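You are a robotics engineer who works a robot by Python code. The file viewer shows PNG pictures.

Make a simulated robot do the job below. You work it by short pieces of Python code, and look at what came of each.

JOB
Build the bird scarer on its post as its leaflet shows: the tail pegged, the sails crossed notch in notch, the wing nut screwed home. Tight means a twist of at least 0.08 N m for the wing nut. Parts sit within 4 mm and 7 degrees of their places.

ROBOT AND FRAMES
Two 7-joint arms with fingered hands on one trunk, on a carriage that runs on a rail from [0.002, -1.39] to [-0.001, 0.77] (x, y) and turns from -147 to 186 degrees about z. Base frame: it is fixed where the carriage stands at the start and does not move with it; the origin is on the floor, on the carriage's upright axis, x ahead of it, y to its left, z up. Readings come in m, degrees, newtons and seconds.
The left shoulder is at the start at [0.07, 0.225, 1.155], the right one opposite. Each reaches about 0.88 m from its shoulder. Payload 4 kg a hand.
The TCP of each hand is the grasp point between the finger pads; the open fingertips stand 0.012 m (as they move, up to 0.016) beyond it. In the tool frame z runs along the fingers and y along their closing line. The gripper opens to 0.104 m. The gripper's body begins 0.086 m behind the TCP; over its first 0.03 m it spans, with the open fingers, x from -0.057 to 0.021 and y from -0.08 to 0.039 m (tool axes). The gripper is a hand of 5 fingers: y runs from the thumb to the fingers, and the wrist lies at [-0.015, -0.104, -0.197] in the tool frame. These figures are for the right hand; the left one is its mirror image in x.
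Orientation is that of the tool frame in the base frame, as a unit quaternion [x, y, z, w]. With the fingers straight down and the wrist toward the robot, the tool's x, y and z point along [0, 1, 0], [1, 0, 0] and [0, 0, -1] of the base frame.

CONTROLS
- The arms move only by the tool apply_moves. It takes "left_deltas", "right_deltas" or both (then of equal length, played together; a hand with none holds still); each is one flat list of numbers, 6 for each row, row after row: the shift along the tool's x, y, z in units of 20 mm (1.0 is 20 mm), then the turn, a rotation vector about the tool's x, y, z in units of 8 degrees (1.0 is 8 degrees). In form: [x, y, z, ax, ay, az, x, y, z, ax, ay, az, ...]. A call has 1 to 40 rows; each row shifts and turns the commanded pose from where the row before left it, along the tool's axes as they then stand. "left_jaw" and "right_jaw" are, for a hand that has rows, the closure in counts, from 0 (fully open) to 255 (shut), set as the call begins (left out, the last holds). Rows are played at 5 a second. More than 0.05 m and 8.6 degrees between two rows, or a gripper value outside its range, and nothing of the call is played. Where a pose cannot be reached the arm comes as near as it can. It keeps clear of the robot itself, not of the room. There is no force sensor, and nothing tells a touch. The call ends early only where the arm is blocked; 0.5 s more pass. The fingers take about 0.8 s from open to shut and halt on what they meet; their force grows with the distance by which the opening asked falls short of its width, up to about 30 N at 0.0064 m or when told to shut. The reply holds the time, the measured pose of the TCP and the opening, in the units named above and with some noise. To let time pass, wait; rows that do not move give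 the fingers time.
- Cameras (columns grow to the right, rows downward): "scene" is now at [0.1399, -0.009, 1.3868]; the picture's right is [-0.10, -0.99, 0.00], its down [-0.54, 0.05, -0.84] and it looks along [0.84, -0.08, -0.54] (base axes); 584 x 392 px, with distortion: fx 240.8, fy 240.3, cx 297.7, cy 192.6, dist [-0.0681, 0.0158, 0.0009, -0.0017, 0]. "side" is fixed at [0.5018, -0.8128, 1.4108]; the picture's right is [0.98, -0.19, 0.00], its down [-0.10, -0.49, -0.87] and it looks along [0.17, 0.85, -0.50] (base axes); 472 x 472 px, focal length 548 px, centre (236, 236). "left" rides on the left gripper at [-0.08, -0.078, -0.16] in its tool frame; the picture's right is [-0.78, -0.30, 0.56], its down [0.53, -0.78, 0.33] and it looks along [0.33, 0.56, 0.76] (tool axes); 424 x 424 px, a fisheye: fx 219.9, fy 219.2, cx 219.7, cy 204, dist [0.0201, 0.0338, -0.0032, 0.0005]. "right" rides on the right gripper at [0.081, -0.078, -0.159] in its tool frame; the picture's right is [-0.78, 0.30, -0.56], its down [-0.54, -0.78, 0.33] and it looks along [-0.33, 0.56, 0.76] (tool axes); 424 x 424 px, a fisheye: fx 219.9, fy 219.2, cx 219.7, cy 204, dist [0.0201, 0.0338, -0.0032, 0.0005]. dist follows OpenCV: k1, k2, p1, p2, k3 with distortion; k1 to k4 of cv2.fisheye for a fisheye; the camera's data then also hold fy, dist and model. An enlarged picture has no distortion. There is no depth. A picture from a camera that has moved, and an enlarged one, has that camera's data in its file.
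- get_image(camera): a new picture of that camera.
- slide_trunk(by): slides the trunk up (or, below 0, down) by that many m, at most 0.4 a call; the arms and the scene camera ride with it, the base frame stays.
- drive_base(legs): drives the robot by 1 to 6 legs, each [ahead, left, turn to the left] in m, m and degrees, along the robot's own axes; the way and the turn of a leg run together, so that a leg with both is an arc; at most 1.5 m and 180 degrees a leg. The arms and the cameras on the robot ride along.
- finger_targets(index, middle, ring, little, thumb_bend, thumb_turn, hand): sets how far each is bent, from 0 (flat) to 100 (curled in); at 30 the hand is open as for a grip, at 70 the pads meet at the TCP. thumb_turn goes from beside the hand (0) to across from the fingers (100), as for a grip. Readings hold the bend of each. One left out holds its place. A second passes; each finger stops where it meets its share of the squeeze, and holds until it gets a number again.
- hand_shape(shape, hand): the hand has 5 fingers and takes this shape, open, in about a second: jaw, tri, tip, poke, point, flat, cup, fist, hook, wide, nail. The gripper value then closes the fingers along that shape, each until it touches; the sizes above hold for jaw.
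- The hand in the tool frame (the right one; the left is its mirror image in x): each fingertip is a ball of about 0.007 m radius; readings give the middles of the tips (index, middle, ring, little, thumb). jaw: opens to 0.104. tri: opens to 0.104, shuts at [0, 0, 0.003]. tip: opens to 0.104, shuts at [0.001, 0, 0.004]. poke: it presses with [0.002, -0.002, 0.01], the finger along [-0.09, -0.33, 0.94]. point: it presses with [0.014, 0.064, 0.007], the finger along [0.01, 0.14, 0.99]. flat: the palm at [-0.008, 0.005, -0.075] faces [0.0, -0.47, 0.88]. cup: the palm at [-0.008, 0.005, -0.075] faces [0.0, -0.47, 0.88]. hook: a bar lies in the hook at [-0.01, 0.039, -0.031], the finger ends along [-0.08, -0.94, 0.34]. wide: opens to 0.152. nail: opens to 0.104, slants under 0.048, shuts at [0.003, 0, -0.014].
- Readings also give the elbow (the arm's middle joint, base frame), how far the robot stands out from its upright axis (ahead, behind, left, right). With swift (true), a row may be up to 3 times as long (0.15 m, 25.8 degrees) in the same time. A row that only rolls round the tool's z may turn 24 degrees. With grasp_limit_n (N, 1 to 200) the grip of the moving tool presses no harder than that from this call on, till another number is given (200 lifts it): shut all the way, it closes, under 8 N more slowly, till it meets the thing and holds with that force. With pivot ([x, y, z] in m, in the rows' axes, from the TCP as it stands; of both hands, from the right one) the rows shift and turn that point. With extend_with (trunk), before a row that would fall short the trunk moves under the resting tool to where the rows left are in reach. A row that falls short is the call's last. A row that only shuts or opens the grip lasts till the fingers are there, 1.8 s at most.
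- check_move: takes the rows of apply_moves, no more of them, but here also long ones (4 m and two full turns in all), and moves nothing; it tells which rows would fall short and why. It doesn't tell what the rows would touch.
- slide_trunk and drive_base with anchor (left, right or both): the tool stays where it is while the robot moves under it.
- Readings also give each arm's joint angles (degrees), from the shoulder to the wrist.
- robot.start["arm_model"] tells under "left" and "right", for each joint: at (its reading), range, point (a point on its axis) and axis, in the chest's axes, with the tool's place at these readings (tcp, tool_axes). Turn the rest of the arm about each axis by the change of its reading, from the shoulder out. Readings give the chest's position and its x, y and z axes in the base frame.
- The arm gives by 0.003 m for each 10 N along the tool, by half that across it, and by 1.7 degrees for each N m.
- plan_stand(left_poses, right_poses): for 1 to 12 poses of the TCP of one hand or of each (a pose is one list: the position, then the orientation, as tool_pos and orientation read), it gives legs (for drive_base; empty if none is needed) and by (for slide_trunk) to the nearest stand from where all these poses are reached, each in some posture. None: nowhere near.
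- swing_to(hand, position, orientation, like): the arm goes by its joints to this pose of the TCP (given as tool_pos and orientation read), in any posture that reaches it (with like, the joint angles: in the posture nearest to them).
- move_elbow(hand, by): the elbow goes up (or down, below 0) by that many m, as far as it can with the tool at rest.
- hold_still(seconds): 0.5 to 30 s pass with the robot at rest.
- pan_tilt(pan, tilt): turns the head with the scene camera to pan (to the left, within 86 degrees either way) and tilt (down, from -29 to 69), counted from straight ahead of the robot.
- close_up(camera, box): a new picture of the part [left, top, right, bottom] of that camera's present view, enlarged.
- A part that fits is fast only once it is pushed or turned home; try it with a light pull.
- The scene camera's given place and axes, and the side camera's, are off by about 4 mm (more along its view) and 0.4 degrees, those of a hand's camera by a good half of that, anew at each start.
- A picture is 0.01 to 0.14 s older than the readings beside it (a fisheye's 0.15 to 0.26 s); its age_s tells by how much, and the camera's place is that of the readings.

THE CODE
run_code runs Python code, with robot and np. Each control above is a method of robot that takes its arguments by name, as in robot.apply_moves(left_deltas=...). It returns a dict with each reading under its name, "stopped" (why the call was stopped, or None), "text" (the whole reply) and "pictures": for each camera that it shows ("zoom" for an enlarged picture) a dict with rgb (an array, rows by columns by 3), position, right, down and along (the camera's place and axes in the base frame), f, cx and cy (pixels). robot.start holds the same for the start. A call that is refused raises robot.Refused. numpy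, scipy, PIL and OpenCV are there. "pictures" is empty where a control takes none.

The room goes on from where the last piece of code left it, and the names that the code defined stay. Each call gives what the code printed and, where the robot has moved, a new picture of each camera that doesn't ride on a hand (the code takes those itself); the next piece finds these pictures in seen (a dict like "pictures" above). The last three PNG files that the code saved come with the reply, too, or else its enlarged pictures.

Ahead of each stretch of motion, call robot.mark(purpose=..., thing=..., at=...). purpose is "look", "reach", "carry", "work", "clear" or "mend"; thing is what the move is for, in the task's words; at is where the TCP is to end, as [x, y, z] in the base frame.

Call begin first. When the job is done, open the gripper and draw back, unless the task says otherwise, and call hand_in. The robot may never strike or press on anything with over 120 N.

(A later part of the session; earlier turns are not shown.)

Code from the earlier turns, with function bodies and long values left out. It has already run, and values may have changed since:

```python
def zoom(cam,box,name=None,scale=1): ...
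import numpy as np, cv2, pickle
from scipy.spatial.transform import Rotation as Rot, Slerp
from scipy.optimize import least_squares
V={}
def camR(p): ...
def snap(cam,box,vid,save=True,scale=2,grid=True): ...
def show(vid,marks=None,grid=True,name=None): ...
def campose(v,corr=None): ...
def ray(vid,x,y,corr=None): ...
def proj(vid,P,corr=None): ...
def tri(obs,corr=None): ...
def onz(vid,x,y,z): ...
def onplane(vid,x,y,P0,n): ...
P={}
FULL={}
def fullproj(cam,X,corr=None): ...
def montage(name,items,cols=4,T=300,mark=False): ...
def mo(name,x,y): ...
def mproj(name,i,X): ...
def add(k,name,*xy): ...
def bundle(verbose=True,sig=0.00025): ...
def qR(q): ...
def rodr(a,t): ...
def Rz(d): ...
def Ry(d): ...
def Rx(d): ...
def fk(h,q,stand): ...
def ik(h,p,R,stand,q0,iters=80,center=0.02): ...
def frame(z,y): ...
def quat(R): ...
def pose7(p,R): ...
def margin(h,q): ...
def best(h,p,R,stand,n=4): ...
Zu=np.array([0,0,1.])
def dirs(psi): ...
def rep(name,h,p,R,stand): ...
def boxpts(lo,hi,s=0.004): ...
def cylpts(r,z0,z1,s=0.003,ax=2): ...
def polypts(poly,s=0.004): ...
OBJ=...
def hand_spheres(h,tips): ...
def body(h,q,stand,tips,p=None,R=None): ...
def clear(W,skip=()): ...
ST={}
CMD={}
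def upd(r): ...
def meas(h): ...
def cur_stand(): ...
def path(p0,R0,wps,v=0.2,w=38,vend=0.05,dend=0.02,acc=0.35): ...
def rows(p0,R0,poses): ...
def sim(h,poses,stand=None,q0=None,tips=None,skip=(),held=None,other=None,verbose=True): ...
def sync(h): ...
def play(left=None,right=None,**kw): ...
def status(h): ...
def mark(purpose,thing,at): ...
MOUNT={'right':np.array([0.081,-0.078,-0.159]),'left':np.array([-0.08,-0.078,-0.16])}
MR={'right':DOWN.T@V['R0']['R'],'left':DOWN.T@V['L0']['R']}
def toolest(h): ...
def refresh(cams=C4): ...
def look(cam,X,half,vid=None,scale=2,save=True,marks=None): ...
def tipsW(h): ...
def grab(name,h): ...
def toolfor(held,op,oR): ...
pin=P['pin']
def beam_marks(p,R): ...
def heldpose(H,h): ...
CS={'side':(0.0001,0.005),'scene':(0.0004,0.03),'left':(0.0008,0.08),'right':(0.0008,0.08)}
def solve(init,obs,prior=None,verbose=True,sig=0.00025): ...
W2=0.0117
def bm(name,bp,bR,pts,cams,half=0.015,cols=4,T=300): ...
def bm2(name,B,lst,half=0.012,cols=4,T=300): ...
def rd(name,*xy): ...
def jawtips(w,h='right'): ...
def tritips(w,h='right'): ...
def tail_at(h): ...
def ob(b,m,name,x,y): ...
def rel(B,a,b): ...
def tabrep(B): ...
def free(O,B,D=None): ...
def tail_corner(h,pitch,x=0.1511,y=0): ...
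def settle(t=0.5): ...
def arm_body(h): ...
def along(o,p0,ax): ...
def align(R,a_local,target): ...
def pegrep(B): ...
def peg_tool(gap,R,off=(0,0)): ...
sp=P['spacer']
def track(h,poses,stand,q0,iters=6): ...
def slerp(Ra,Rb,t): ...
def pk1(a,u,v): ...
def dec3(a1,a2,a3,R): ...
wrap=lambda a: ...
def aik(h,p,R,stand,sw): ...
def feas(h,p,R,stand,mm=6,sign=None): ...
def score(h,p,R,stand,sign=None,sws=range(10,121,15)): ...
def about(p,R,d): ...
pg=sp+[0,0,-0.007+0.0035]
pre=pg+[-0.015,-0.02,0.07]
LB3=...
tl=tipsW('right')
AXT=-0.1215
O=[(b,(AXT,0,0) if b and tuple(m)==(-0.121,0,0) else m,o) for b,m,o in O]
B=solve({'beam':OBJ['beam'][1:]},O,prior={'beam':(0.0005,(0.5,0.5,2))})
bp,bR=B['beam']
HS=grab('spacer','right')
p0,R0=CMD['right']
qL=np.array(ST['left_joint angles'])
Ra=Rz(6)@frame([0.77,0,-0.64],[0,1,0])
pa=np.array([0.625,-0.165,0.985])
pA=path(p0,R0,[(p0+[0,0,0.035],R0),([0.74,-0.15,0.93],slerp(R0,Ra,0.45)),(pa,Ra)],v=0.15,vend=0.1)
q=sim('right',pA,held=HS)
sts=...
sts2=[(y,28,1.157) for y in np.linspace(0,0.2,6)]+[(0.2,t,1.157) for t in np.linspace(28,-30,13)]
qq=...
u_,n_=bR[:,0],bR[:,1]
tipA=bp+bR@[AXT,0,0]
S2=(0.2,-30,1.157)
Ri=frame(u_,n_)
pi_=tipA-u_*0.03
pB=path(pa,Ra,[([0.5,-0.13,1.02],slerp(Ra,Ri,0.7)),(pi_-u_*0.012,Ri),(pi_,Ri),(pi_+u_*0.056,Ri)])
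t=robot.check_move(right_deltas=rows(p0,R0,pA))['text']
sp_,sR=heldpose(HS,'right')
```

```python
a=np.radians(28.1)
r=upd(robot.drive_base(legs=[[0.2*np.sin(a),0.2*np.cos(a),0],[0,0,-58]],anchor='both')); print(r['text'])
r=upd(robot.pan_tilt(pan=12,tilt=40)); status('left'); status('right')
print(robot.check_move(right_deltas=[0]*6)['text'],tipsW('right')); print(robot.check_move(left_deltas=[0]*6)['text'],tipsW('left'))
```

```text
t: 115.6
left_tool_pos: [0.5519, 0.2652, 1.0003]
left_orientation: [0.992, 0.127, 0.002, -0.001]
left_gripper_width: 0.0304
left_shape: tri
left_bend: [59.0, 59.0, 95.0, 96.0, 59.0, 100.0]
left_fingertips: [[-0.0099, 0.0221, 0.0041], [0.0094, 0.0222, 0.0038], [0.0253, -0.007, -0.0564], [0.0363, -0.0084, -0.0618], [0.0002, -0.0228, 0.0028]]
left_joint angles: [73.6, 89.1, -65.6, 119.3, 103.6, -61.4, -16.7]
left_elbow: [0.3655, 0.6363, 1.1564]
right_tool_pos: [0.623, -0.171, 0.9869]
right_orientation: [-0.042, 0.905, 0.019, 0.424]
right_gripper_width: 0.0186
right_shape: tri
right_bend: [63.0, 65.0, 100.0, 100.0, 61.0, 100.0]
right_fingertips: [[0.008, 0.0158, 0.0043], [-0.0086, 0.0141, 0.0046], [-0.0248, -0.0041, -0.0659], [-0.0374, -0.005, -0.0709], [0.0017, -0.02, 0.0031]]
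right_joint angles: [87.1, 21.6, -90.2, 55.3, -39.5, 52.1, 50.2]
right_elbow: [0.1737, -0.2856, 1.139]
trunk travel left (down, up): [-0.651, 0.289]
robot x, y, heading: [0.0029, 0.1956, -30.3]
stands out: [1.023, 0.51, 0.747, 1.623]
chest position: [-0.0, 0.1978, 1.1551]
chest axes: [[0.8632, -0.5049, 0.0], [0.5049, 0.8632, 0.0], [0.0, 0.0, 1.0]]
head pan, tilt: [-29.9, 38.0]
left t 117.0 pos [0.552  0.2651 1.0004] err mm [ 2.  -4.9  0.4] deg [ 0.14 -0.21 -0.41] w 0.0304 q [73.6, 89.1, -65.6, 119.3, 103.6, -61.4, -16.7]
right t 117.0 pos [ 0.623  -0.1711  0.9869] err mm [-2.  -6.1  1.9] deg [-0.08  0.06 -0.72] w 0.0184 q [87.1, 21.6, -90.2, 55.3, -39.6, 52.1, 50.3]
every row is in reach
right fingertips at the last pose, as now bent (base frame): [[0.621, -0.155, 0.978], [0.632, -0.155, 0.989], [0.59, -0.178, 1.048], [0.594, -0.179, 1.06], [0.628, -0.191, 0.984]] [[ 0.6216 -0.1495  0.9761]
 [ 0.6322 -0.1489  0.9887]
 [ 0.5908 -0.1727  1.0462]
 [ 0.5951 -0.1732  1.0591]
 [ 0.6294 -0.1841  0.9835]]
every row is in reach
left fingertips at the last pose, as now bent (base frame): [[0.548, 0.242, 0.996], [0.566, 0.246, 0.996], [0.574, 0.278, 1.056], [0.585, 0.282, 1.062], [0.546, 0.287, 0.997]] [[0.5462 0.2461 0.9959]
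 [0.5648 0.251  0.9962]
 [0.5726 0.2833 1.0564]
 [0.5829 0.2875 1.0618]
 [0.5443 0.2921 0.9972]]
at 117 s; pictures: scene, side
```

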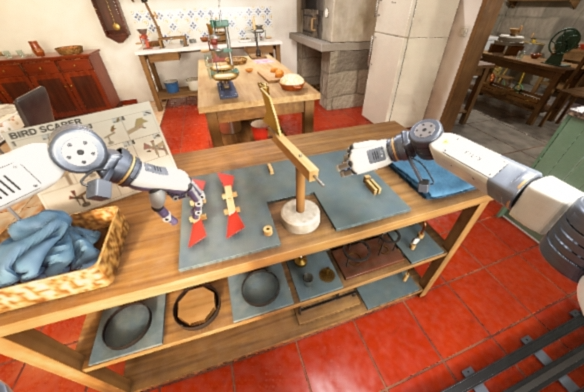

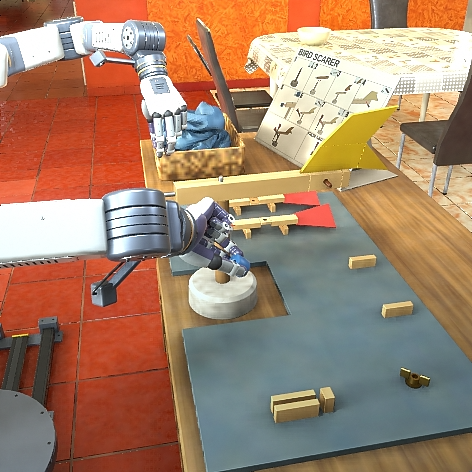

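```python
import ast
def resync(h):
    t=robot.check_move(**{h+'_deltas':[0]*6})['text']; W=np.array(ast.literal_eval(t.split('(base frame): ')[1].split('\n')[0]))
    f=robot.get_image(camera=h)['pictures'][h]; R=camR(f)@MR[h].T
    p=(W-np.array(ST[h+'_fingertips'])@R.T).mean(0); print(h,p,meas(h)[0],np.array(f['position'])-R@MOUNT[h]); CMD[h]=(p,R)
resync('left'); resync('right'); refresh()
B={'beam':(bp,bR),'spacer':heldpose(HS,'right')}
LB4=[('scene',None,pin),('scene','beam',(AXT,0,0)),('side','beam',(AXT,0,0)),('left','beam',(AXT,0,0)),('scene',None,P['s1']),('scene',None,P['s2']),('scene',None,P['mD']),('scene',None,P['nut'])]
bm2('m1',B,LB4,half=0.018)
p0,R0=CMD['right']; Ri=frame(u_,n_); pi_,Ri=toolfor(HS,tipA-u_*(0.011+0.010),frame(-u_,Ri@HS[2][:,1]))
pB=path(p0,R0,[([0.51,-0.125,1.02],slerp(R0,Ri,0.7)),(pi_-u_*0.012,Ri),(pi_,Ri)],v=0.14,vend=0.04)
sim('right',pB+[(pi_+u_*0.056,Ri)],held=HS)
print(robot.check_move(right_deltas=rows(p0,R0,pB+path(pi_,Ri,[(pi_+u_*0.056,Ri)])))['text'])
```

```text
left [0.5516 0.2651 0.9999] [0.552  0.2651 1.0004] [0.5497 0.2653 0.9982]
right [ 0.6241 -0.1712  0.9861] [ 0.623  -0.1711  0.9869] [ 0.6234 -0.17    0.9872]
right 13 rows; ik err 0.0000 margin (np.float64(26.91966108310072), 9, array([ 65.,  48., -77., 117., -46.,   8.,  30.])) end q [ 67.  37. -76. 104. -46.  11.  30.] elbow [ 0.075 -0.329  1.049]
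  clear: {'beam': (7, 12, 30), 'held-beam': (0, 12, 79)}
every row is in reach
right fingertips at the last pose, as now bent (base frame): [[0.537, -0.024, 1.032], [0.538, -0.025, 1.048], [0.471, -0.052, 1.068], [0.467, -0.053, 1.08], [0.54, -0.06, 1.04]]
at 117 s; pictures: scene, side, m1.png
```

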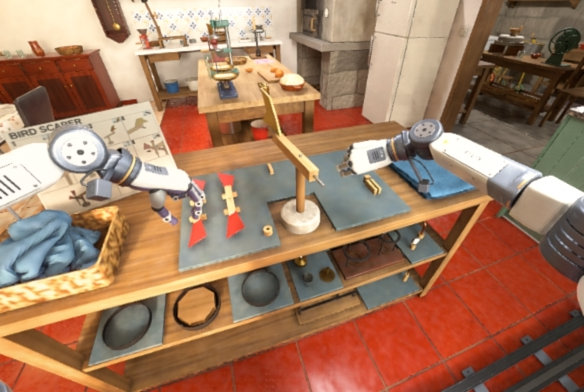

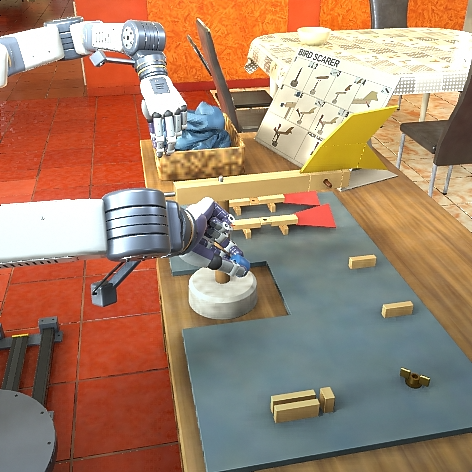

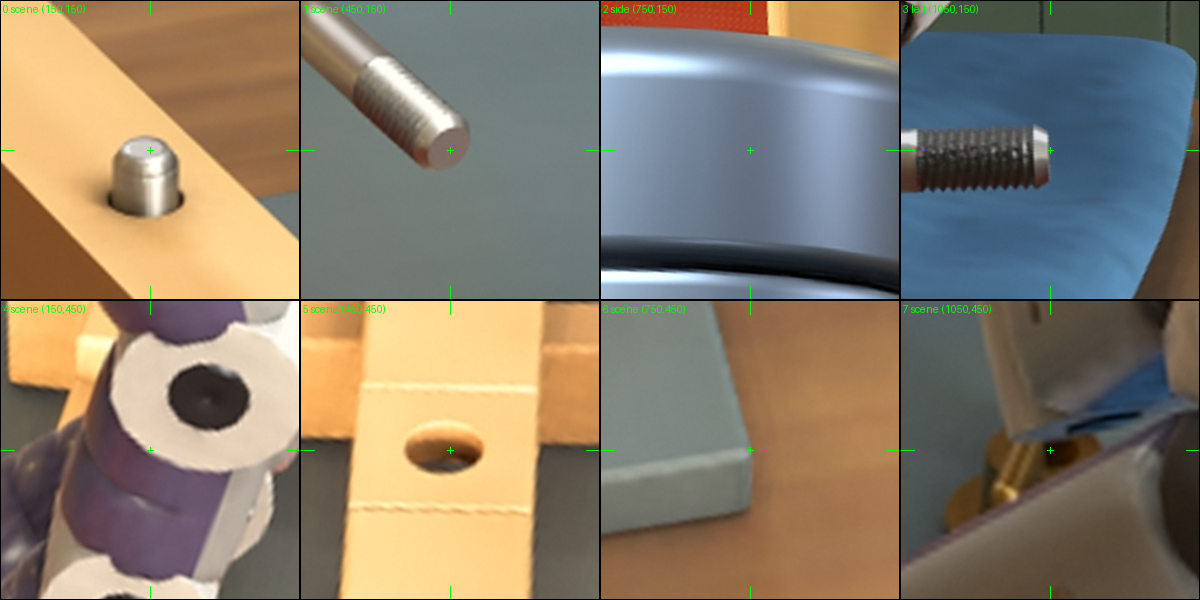

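```python
for roll in(-35,35):
    Ri=rodr(u_,np.radians(roll))@frame(u_,n_); pi_,Ri=toolfor(HS,tipA-u_*(0.011+0.010),frame(-u_,Ri@HS[2][:,1]))
    pB=path(p0,R0,[([0.51,-0.125,1.02],slerp(R0,Ri,0.7)),(pi_-u_*0.012,Ri),(pi_,Ri)],v=0.14,vend=0.04)
    print(roll,Ri[:,1]); sim('right',pB+[(pi_+u_*0.056,Ri)],held=HS)
```

```text
-35 [-0.118   0.8111 -0.5729]
right 13 rows; ik err 0.0000 margin (np.float64(22.739613374495477), 9, array([  95.,   46., -102.,  121., -113.,   15.,   86.])) end q [  95.   36. -103.  108. -102.   12.   76.] elbow [ 0.103 -0.334  1.178]
  clear: {'beam': (7, 12, 30), 'held-beam': (1, 12, 93)}
35 [-0.0713  0.8163  0.5732]
right 13 rows; ik err 0.0000 margin (np.float64(29.67875988915867), 9, array([ 34.,  38., -49., 114., -22.,  13.,  18.])) end q [ 41.  28. -52. 102. -23.  15.  18.] elbow [ 0.054 -0.266  0.932]
  clear: {'beam': (7, 12, 23), 'held-beam': (1, 12, 110)}
at 117 s; pictures: none, as the robot has not moved
```

```python
Ri=frame(u_,n_); pi_,Ri=toolfor(HS,tipA-u_*(0.011+0.010),frame(-u_,Ri@HS[2][:,1]))
pB=path(p0,R0,[([0.51,-0.125,1.02],slerp(R0,Ri,0.7)),(pi_-u_*0.012,Ri),(pi_,Ri)],v=0.14,vend=0.04)
r=play(right=pB); settle(); print(ST['right_fingertips'])
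B={'beam':(bp,bR),'spacer':heldpose(HS,'right')}
sp_,sR=B['spacer']; mk=[sp_+sR@[0,0,0.011],sp_-sR@[0,0,0.011],tipA]
look('right',sp_+u_*0.012,0.035,'A1',marks=mk); look('side',sp_+u_*0.012,0.03,'A2',marks=mk); look('scene',sp_+u_*0.012,0.03,'A3',marks=mk)
```

```text
right t 119.8 pos [ 0.4795 -0.0464  1.0417] err mm [0.2 0.5 0.5] deg [0.36 0.19 0.09] w 0.0167 q [66.2, 46.2, -77.9, 115.3, -44.5, 8.0, 29.3]
[[0.009, 0.0162, 0.0041], [-0.008, 0.0146, 0.0051], [-0.0248, -0.0041, -0.0659], [-0.0374, -0.005, -0.0709], [0.0016, -0.0207, 0.0029]]
at 120 s; pictures: scene, side, A1.png, A2.png, A3.png
```

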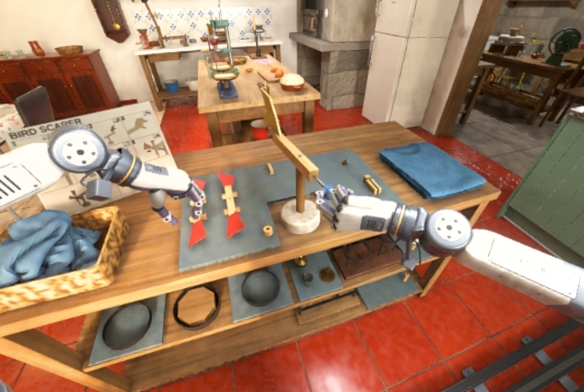

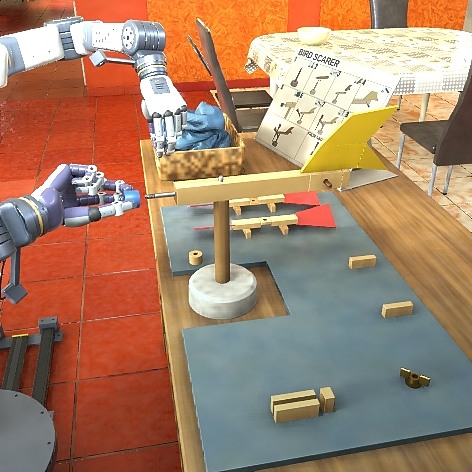

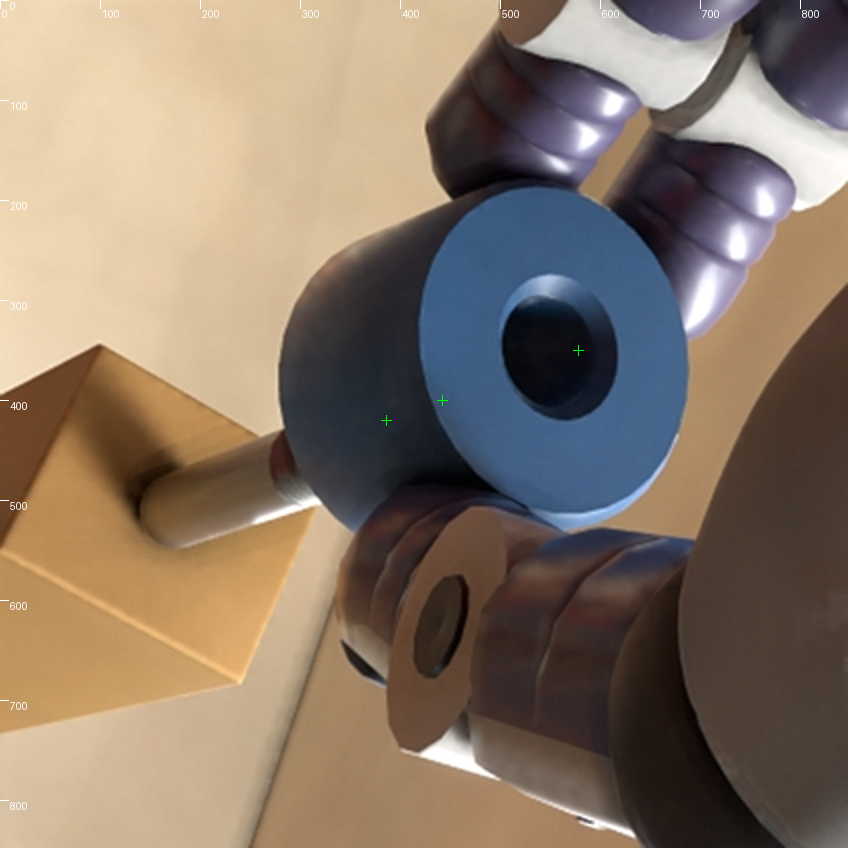

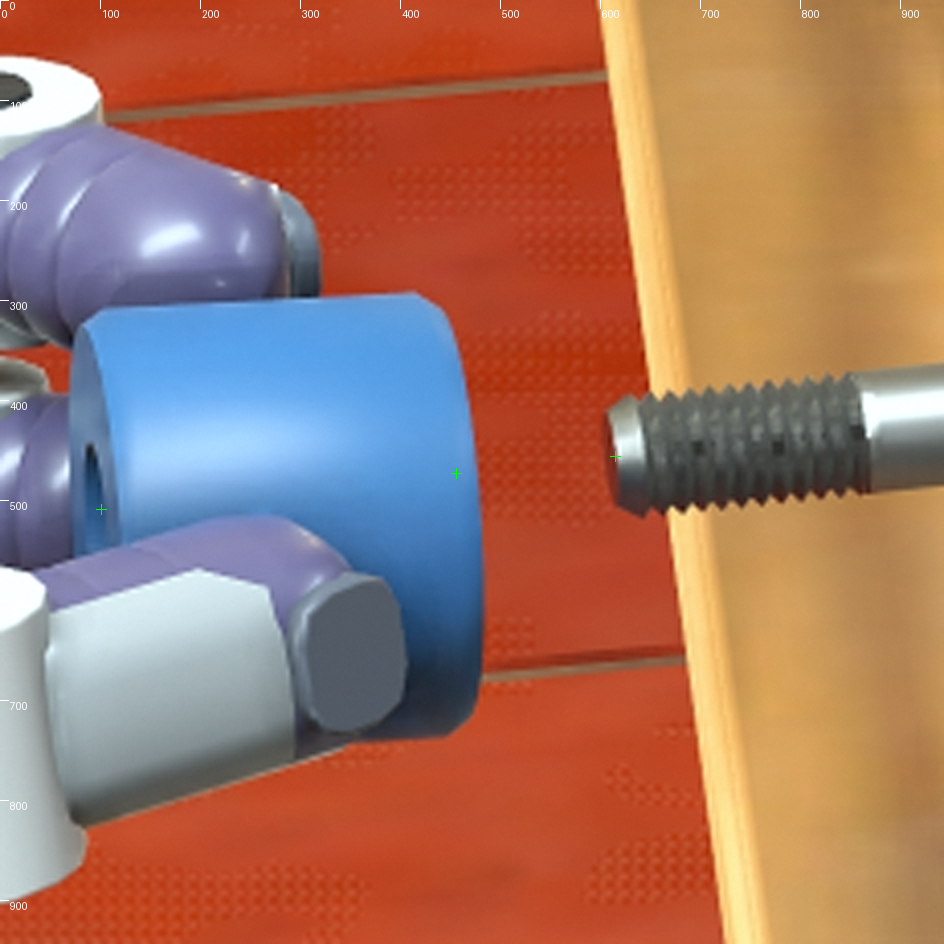

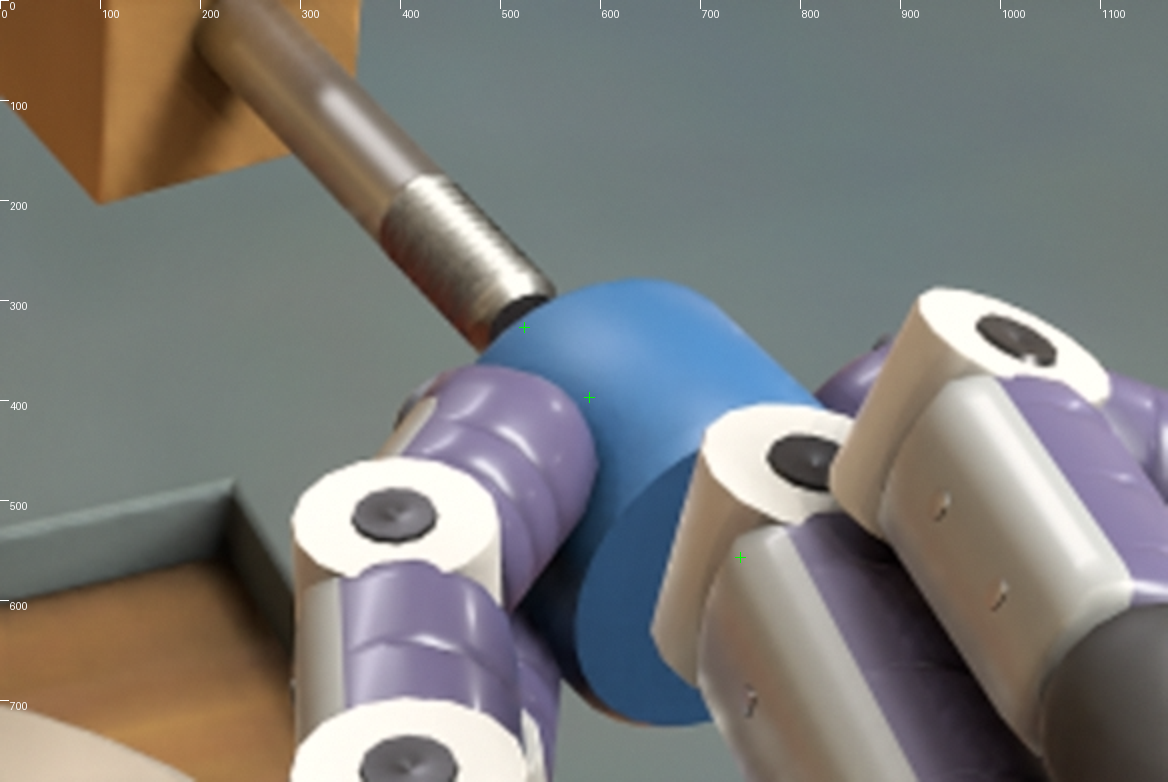

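```python
_TH=np.linspace(0,2*np.pi,720,endpoint=False)
def solve(init,obs,prior=None,verbose=True,sig=0.00025):
    names=list(init); cams=sorted({V[o[2][0]]['cam'] for o in obs}); prior=prior or {}
    def unpack(x):
        B={n:(init[n][0]+init[n][1]@x[6*i:6*i+3],init[n][1]@Rot.from_rotvec(x[6*i+3:6*i+6]).as_matrix()) for i,n in enumerate(names)}
        k=6*len(names); D={c:x[k+6*i:k+6*i+6] for i,c in enumerate(cams)}; return B,D
    rays=[ray(*o[2]) for o in obs]
    def errs(x):
        B,D=unpack(x); out=[]
        for (b,m,o),(p,d) in zip(obs,rays):
            dd=D[V[o[0]]['cam']]; p=p+dd[:3]; d=d+np.cross(dd[3:],d)
            if b is not None: p=B[b][1].T@(p-B[b][0]); d=B[b][1].T@d
            if isinstance(m,tuple) and isinstance(m[0],str):
                if m[0] in('line','cyl'):
                    a=np.array(m[1],float); n=np.cross(np.array(m[2])-a,d); n/=np.linalg.norm(n); e=(a-p)@n
                    out.append(np.array([e if m[0]=='line' else abs(e)-m[3]]))
                else:
                    C=np.c_[m[2]*np.cos(_TH),m[2]*np.sin(_TH),np.full(720,m[1])]; E=np.cross(C-p,d); i=np.linalg.norm(E,axis=1).argmin()
                    n=np.cross([-np.sin(_TH[i]),np.cos(_TH[i]),0],d); n/=np.linalg.norm(n); out.append(np.array([(C[i]-p)@n]))
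            else: out.append(np.cross(np.array(m,float)-p,d))
        return out
    def res(x):
        r=[e/sig for e in errs(x)]; k=6*len(names)
        for i,n in enumerate(names):
            sp,sa=prior.get(n,(0.03,20)); r+=[x[6*i:6*i+3]/np.array(sp),x[6*i+3:6*i+6]/np.radians(sa)]
        for i,c in enumerate(cams): r+=[x[k+6*i:k+6*i+3]/CS[c][0],x[k+6*i+3:k+6*i+6]/np.radians(CS[c][1])]
        return np.concatenate(r)
    s=least_squares(res,np.zeros(6*(len(names)+len(cams))),x_scale=0.001); B,D=unpack(s.x)
    cov=np.sqrt(np.diag(np.linalg.inv(s.jac.T@s.jac)))
    if verbose:
        print('res mm',np.round([np.linalg.norm(e)*1000 for e in errs(s.x)],2))
        print(' cams',{c:(D[c][:3]*1000).round(1).tolist() for c in cams})
        for i,n in enumerate(names): print(' ',n,B[n][0],'ypr',Rot.from_matrix(B[n][1]).as_euler('ZYX',degrees=True).round(2),'d',(s.x[6*i:6*i+3]*1000).round(1),np.degrees(s.x[6*i+3:6*i+6]).round(1),'sd',(cov[6*i:6*i+3]*1000).round(2),np.degrees(cov[6*i+3:6*i+6]).round(2))
    solve.D=D
    return B
CY=('cyl',(0,0,0),(0,0,1),0.014); CF=('circ',-0.010,0.014); AXC=('cyl',(0,0,0),(1,0,0),0.004)
O=[('spacer',(0,0,0.011),('A1',559,347)),('spacer',CY,('A1',400,224)),('spacer',CF,('A1',279,372)),('spacer',CF,('A1',300,470)),('spacer',CF,('A1',310,282)),
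   ('spacer',CY,('A2',110,307)),('spacer',CY,('A2',410,293)),('spacer',CY,('A2',420,738)),('spacer',(0,0,0.011),('A2',95,530)),('spacer',('circ',-0.011,0.013),('A2',478,510)),
   ('spacer',CY,('A3',790,378)),('spacer',CF,('A3',640,279)),('spacer',CF,('A3',540,304)),('spacer',('circ',0.011,0.013),('A3',575,630)),('spacer',('circ',0.011,0.013),('A3',640,490)),
   ('beam',(AXT,0,0),('A2',612,458)),('beam',AXC,('A2',900,368)),('beam',AXC,('A2',900,490)),('beam',AXC,('A3',400,132)),('beam',AXC,('A3',340,190)),('beam',(-0.075,W2,-0.015),('A3',100,205)),
   ('beam',(-0.075,W2,-0.015),('A1',100,344)),('beam',(-0.075,-W2,0.015),('A1',240,685)),('beam',(-0.075,-W2,-0.015),('A1',0,549))]
B=solve(B,O,prior={'beam':(0.0005,(0.5,0.3,0.5)),'spacer':(0.004,(10,10,0.01))})
def axrep(B,name,zf):
    p,R=rel(B,name,'beam'); f=p+R[:,2]*zf; print('face centre - tip (u,n,z)',((f-[AXT,0,0])*1000).round(2),'tilt n,z',np.degrees(np.arcsin(R[1:,2])).round(1))
axrep(B,'spacer',-0.011)
```

```text
res mm [0.26 0.09 0.1  0.08 0.15 0.05 0.15 0.04 0.23 0.   0.   0.22 0.   0.11 0.06 0.28 0.23 0.13 0.61 0.78 0.37 0.2  0.55 0.29]
 cams {'right': [-0.7, 0.9, -0.4], 'scene': [-0.3, -0.3, -0.2], 'side': [0.0, 0.0, 0.0]}
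  beam [ 0.6282 -0.0296  1.0352] ypr [6.8  2.39 1.21] d [0.  0.  0.1] [1.2 0.  0.2] sd [0.22 0.41 0.34] [0.34 0.19 0.28]
  spacer [ 0.486  -0.0454  1.0385] ypr [ 87.69 -59.6  -79.55] d [-1.8  1.8  0.5] [1.5 2.5 0. ] sd [0.16 0.38 0.2 ] [0.8  0.57 0.01]
face centre - tip (u,n,z) [-10.58   1.01  -3.18] tilt n,z [0.1 2.9]
at 120 s; pictures: none, as the robot has not moved
```

```python
bp,bR=B['beam']; OBJ['beam']=('beam',bp,bR); u_,n_=bR[:,0],bR[:,1]; tipA=bp+bR@[AXT,0,0]
OBJ['spacer']=('spacer',)+B['spacer']; HS=grab('spacer','right')
def on_axle(H,R,zf,gap,off=(0,0)):
    """tool pose: the part's face point (0,0,zf) lies `gap` before the axle's tip"""
    R=align(R,H[2][:,2],-u_); c=tipA-u_*(gap-zf)+n_*off[0]+bR[:,2]*off[1]
    return c-R@H[1],R
p0,R0=CMD['right']; a=on_axle(HS,R0,-0.011,0.004); b=on_axle(HS,a[1],-0.011,-0.010)
r=play(right=path(p0,R0,[a,b],v=0.018,w=7,vend=0.014)); settle()
B={'beam':(bp,bR),'spacer':heldpose(HS,'right')}
sp_,sR=B['spacer']; mk=[sp_+sR@[0,0,0.011],sp_-sR@[0,0,0.011],bp+bR@[-0.075,-W2,-0.015],bp+bR@[-0.075,W2,-0.015]]
look('side',sp_+u_*0.02,0.04,'A2',marks=mk); look('scene',sp_+u_*0.02,0.04,'A3',marks=mk)
```

```text
right t 122.2 pos [ 0.4987 -0.0443  1.0438] err mm [-1.1  1.3  1.2] deg [0.34 0.22 0.03] w 0.0167 q [61.9, 42.5, -72.8, 111.2, -44.8, 10.4, 25.2]
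at 123 s; pictures: scene, side, A2.png, A3.png
```

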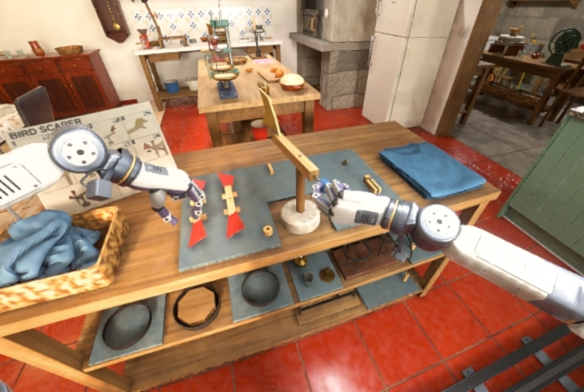

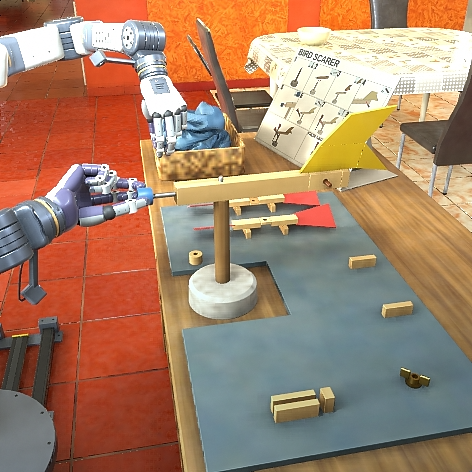

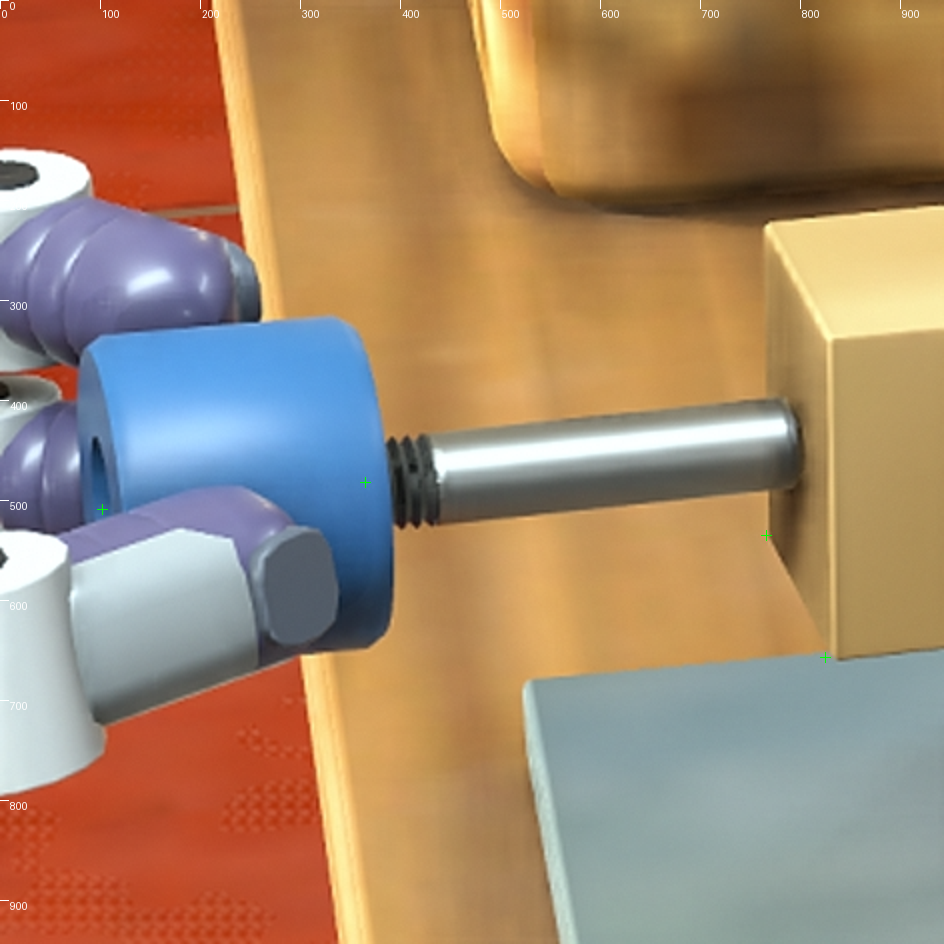

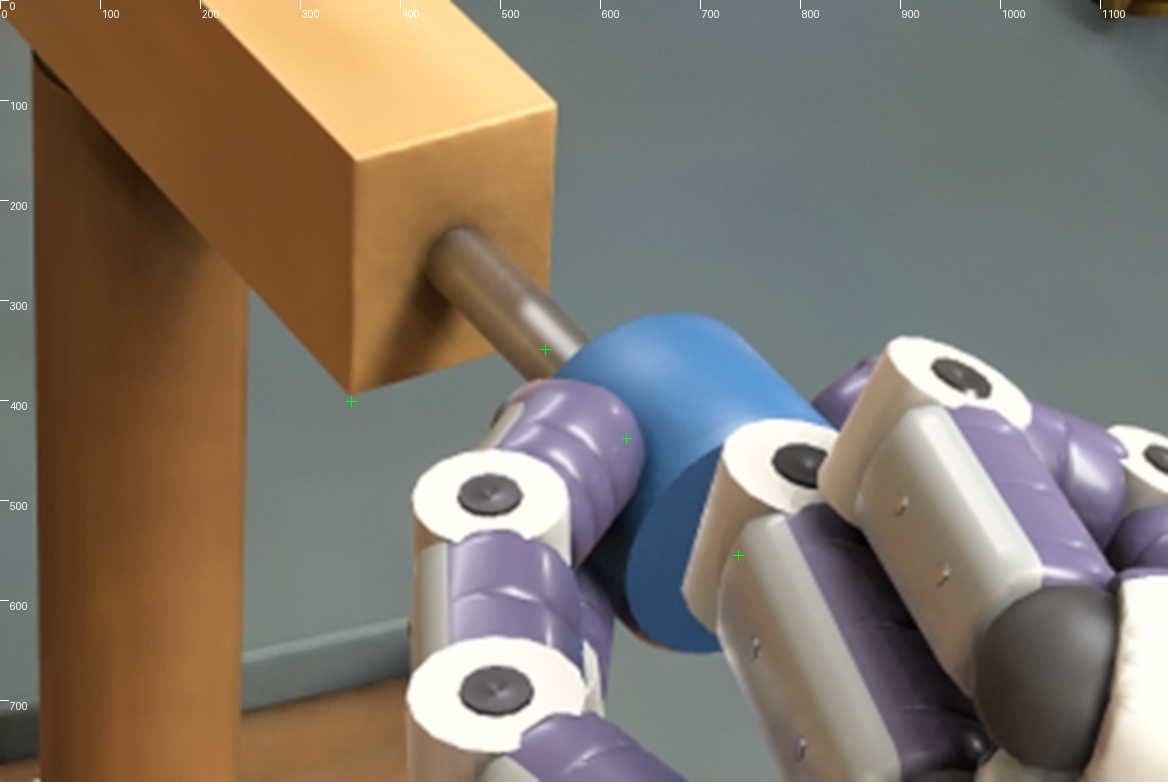

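```python
p0,R0=CMD['right']; pe=p0+u_*0.0368
r=play(right=path(p0,R0,[(pe,R0)],v=0.025,vend=0.01,dend=0.004)); refresh()
B={'beam':(bp,bR),'spacer':heldpose(HS,'right')}
sp_,sR=B['spacer']; mk=[sp_+sR@[0,0,0.011],bp+bR@[-0.075,-W2,-0.015],bp+bR@[-0.075,W2,-0.015],tipA,pin]
look('side',sp_+u_*0.015,0.06,'A2',marks=mk); look('right',sp_-u_*0.005,0.04,'A3',marks=mk)
```

```text
right t 125.9 pos [ 0.5356 -0.0424  1.0426] err mm [-0.7 -1.2  1.5] deg [ 0.26  0.22 -0.05] w 0.0192 q [62.7, 36.7, -72.2, 103.8, -44.6, 12.5, 24.3]
at 126 s; pictures: scene, side, A2.png, A3.png
```

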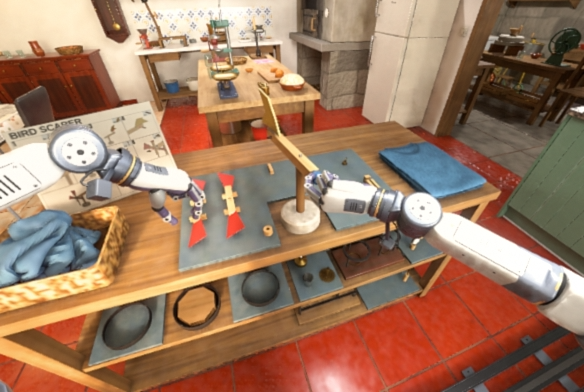

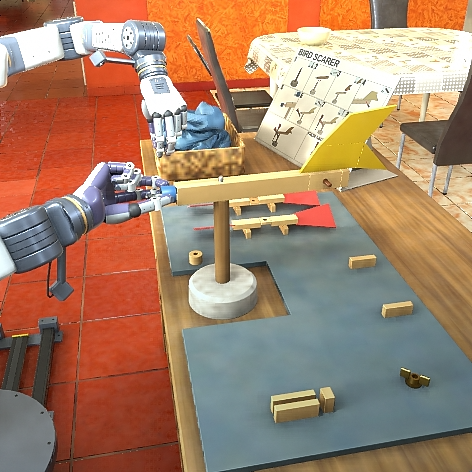

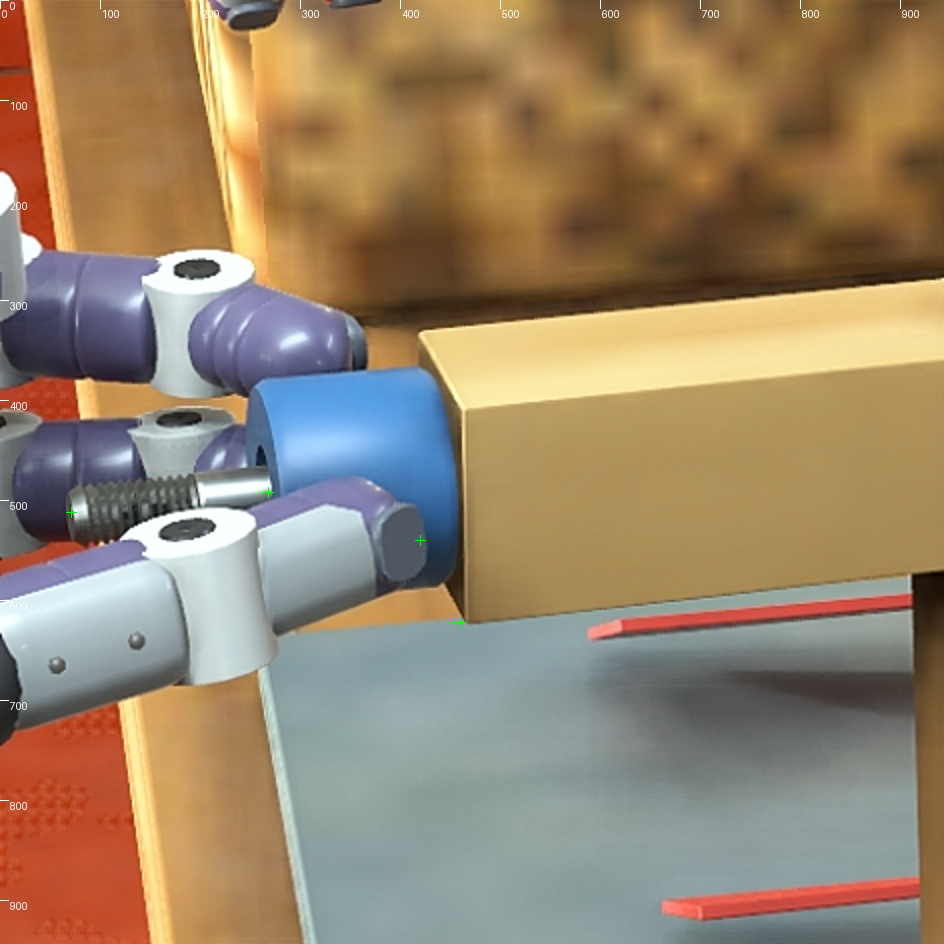

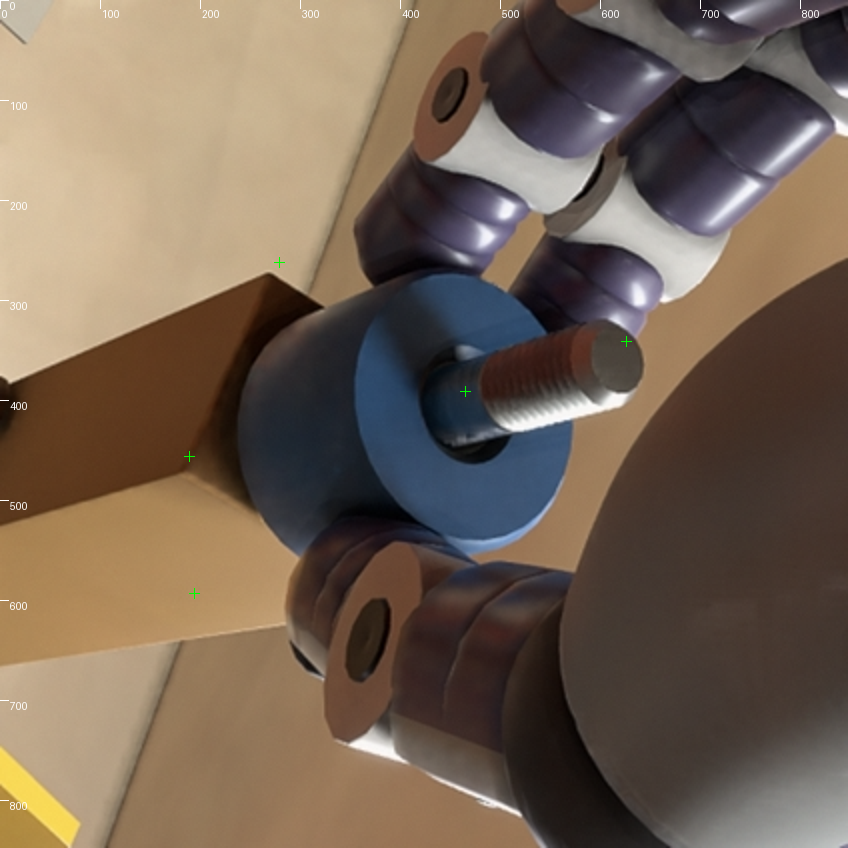

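```python
OBJ['spacer']=('spacer',bp+bR@[-0.086,0,0],frame(-u_,n_))
OBJ['s1']=('sail',P['s1'].copy(),Rz(-0.3)); OBJ['s2']=('sail',P['s2']-[0,0,0.006],Rz(-0.3))
mark('clear','spacer',[0.37,-0.25,1.08])
r=play(right=[CMD['right']],right_jaw=135)
p0,R0=CMD['right']
rp=path(p0,R0,[(p0-u_*0.055,R0),([0.37,-0.25,1.08],R0)],v=0.15,vend=0.1); sim('right',rp)
look('side',(P['s1']+P['s2'])/2,0.075,'A1'); look('scene',P['s2'],0.09,'A2')
pg=P['s1']+[0.021,0,0.0046]; Rs=Rz(-0.3)@frame(-Zu,[0,-1,0])
lp=path(*CMD['left'],[(pg+[-0.04,0,0.075],Rs),(pg+[0,0,0.03],Rs),(pg,Rs)],v=0.15,vend=0.04); ql=sim('left',lp,tips=jawtips(0.04,'left'))
```

```text
right t 127.4 pos [ 0.5361 -0.0414  1.043 ] err mm [-0.2 -0.2  1.9] deg [ 0.26  0.22 -0.05] w 0.0495 q [62.8, 36.7, -72.3, 103.8, -44.6, 12.4, 24.3]
right 12 rows; ik err 0.0000 margin (np.float64(22.04568114070868), 5, array([ 47.,  60., -56., 122., -37.,  20.,  19.])) end q [ 38.  70. -38. 107. -21.  45.   8.] elbow [-0.132 -0.35   1.062]
  clear: {'beam': (21, 1, 52), 'spacer': (11, 0, 52)}
left 14 rows; ik err 0.0000 margin (np.float64(27.04315687941535), 0, array([ 73.,  88., -65., 117., 105., -62., -19.])) end q [ 68.  52. -63.  45. 110. -75. -76.] elbow [0.485 0.473 1.078]
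  clear: {'s1': (10, 13, 23), 's2': (47, 13, 35), 'room': (17, 13, 30)}
at 127 s; pictures: scene, side, A1.png, A2.png
```

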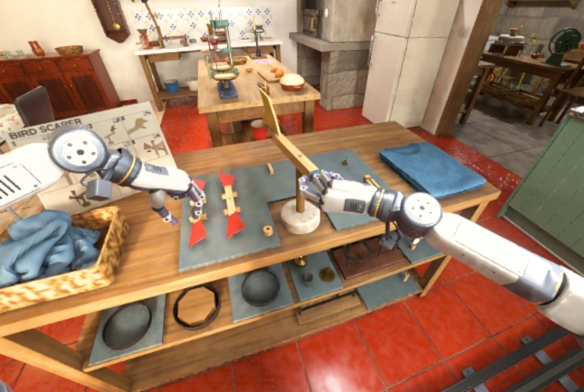

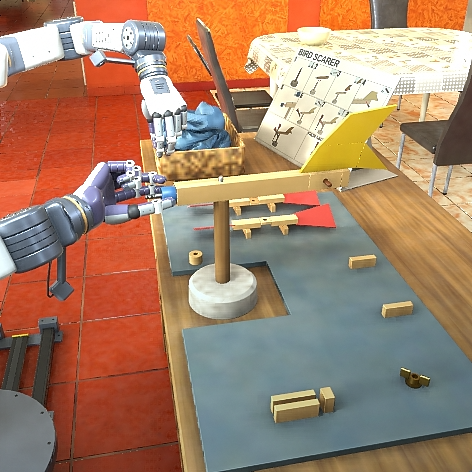

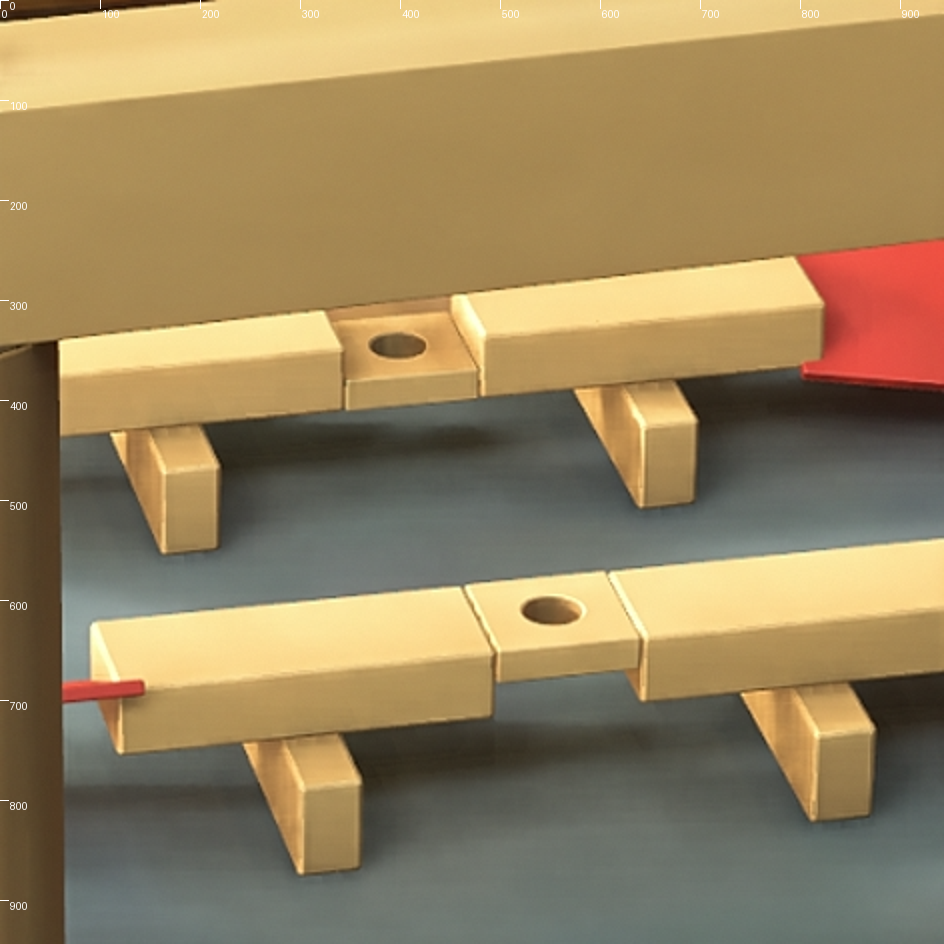

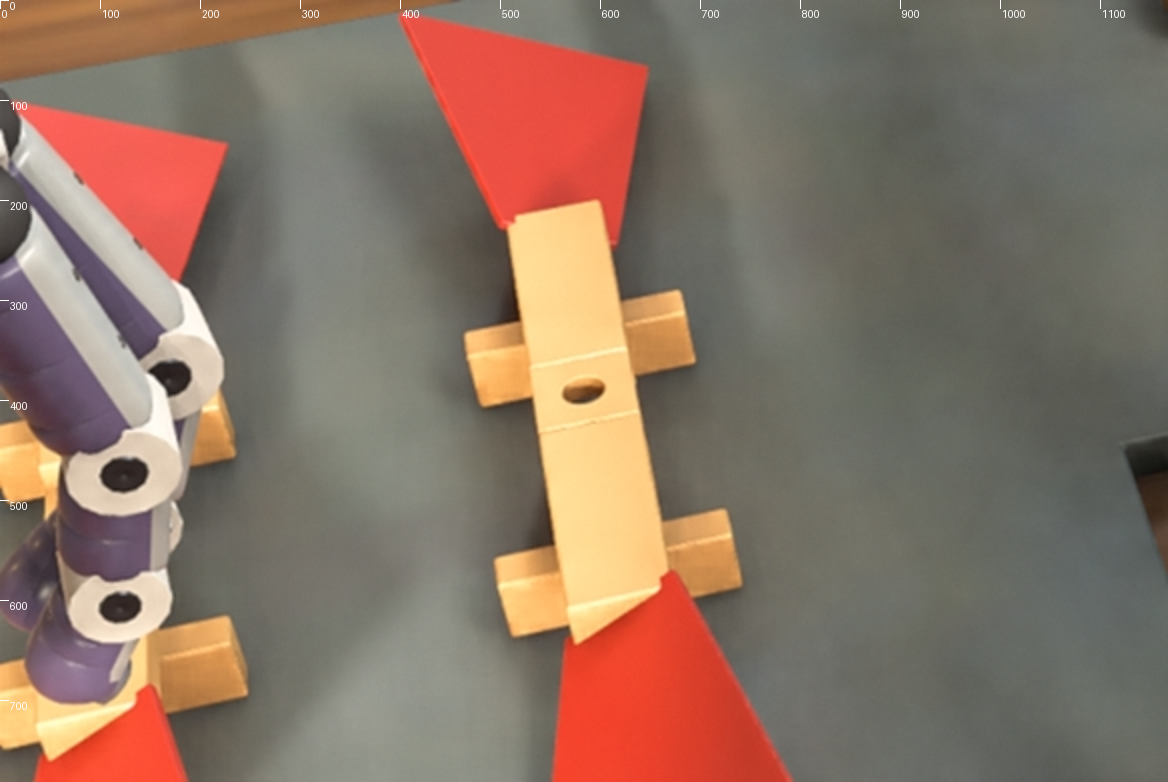

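```python
refresh()
from PIL import Image
im=np.zeros((472,584+472+424,3),np.uint8)
im[:392,:584]=FULL['scene']['rgb']; im[:,584:584+472]=FULL['side']['rgb']; im[:424,584+472:]=FULL['left']['rgb']
Image.fromarray(im).save('/tmp/ov.png')
```

```text
at 127 s; pictures: ov.png
```

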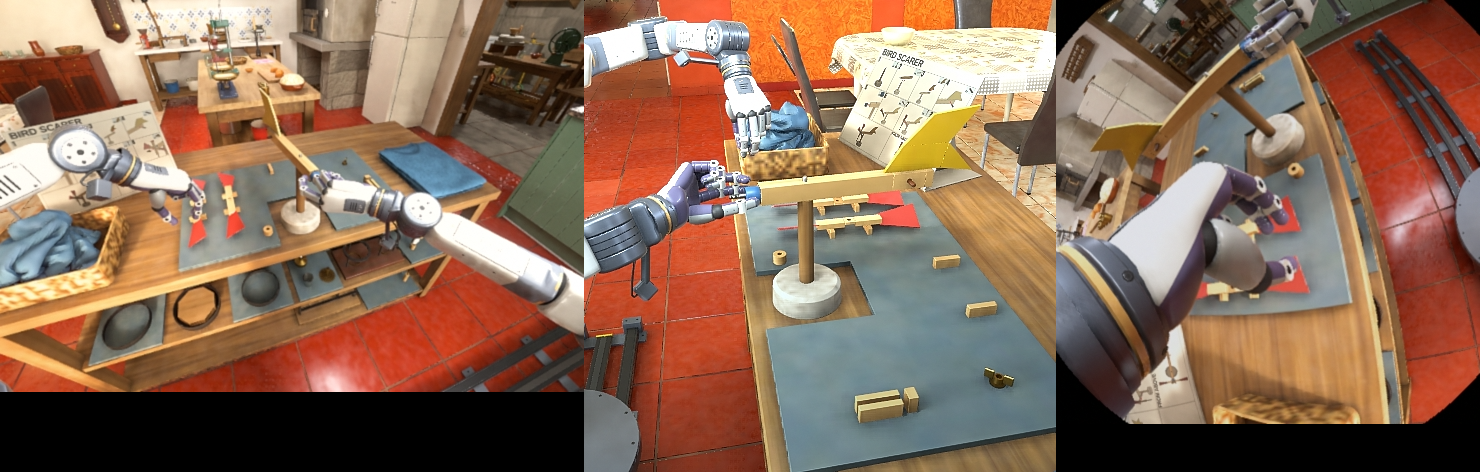

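```python
print(OBJ['s1'],OBJ['s2'],OBJ['spacer'],OBJ['beam'])
p1,R1=OBJ['s1'][1:]
mk=[p1+R1@np.array(m) for m in [(0,0,0),(0.069,0.01,0.006),(0.069,-0.01,0.006),(-0.069,0.01,0.006),(-0.069,-0.01,0.006),(0.011,0.01,0.006),(0.011,-0.01,0.006),(-0.011,0.01,0.006),(-0.011,-0.01,0.006)]]
look('side',p1,0.085,'A1',marks=mk)
look('scene',p1,0.085,'A2',marks=mk)
look('left',p1,0.085,'A3',marks=mk)
```

```text
('sail', array([0.7538, 0.2753, 0.8534]), array([[ 1.    ,  0.0052,  0.    ],
       [-0.0052,  1.    ,  0.    ],
       [ 0.    ,  0.    ,  1.    ]])) ('sail', array([0.7541, 0.1704, 0.8535]), array([[ 1.    ,  0.0052,  0.    ],
       [-0.0052,  1.    ,  0.    ],
       [ 0.    ,  0.    ,  1.    ]])) ('spacer', array([ 0.5429, -0.0397,  1.0387]), array([[ 0.0439, -0.1175, -0.9921],
       [-0.016 ,  0.9928, -0.1183],
       [ 0.9989,  0.021 ,  0.0417]])) ('beam', array([ 0.6282, -0.0296,  1.0352]), array([[ 0.9921, -0.1175,  0.0439],
       [ 0.1183,  0.9928, -0.016 ],
       [-0.0417,  0.021 ,  0.9989]]))
at 127 s; pictures: A1.png, A2.png, A3.png
```

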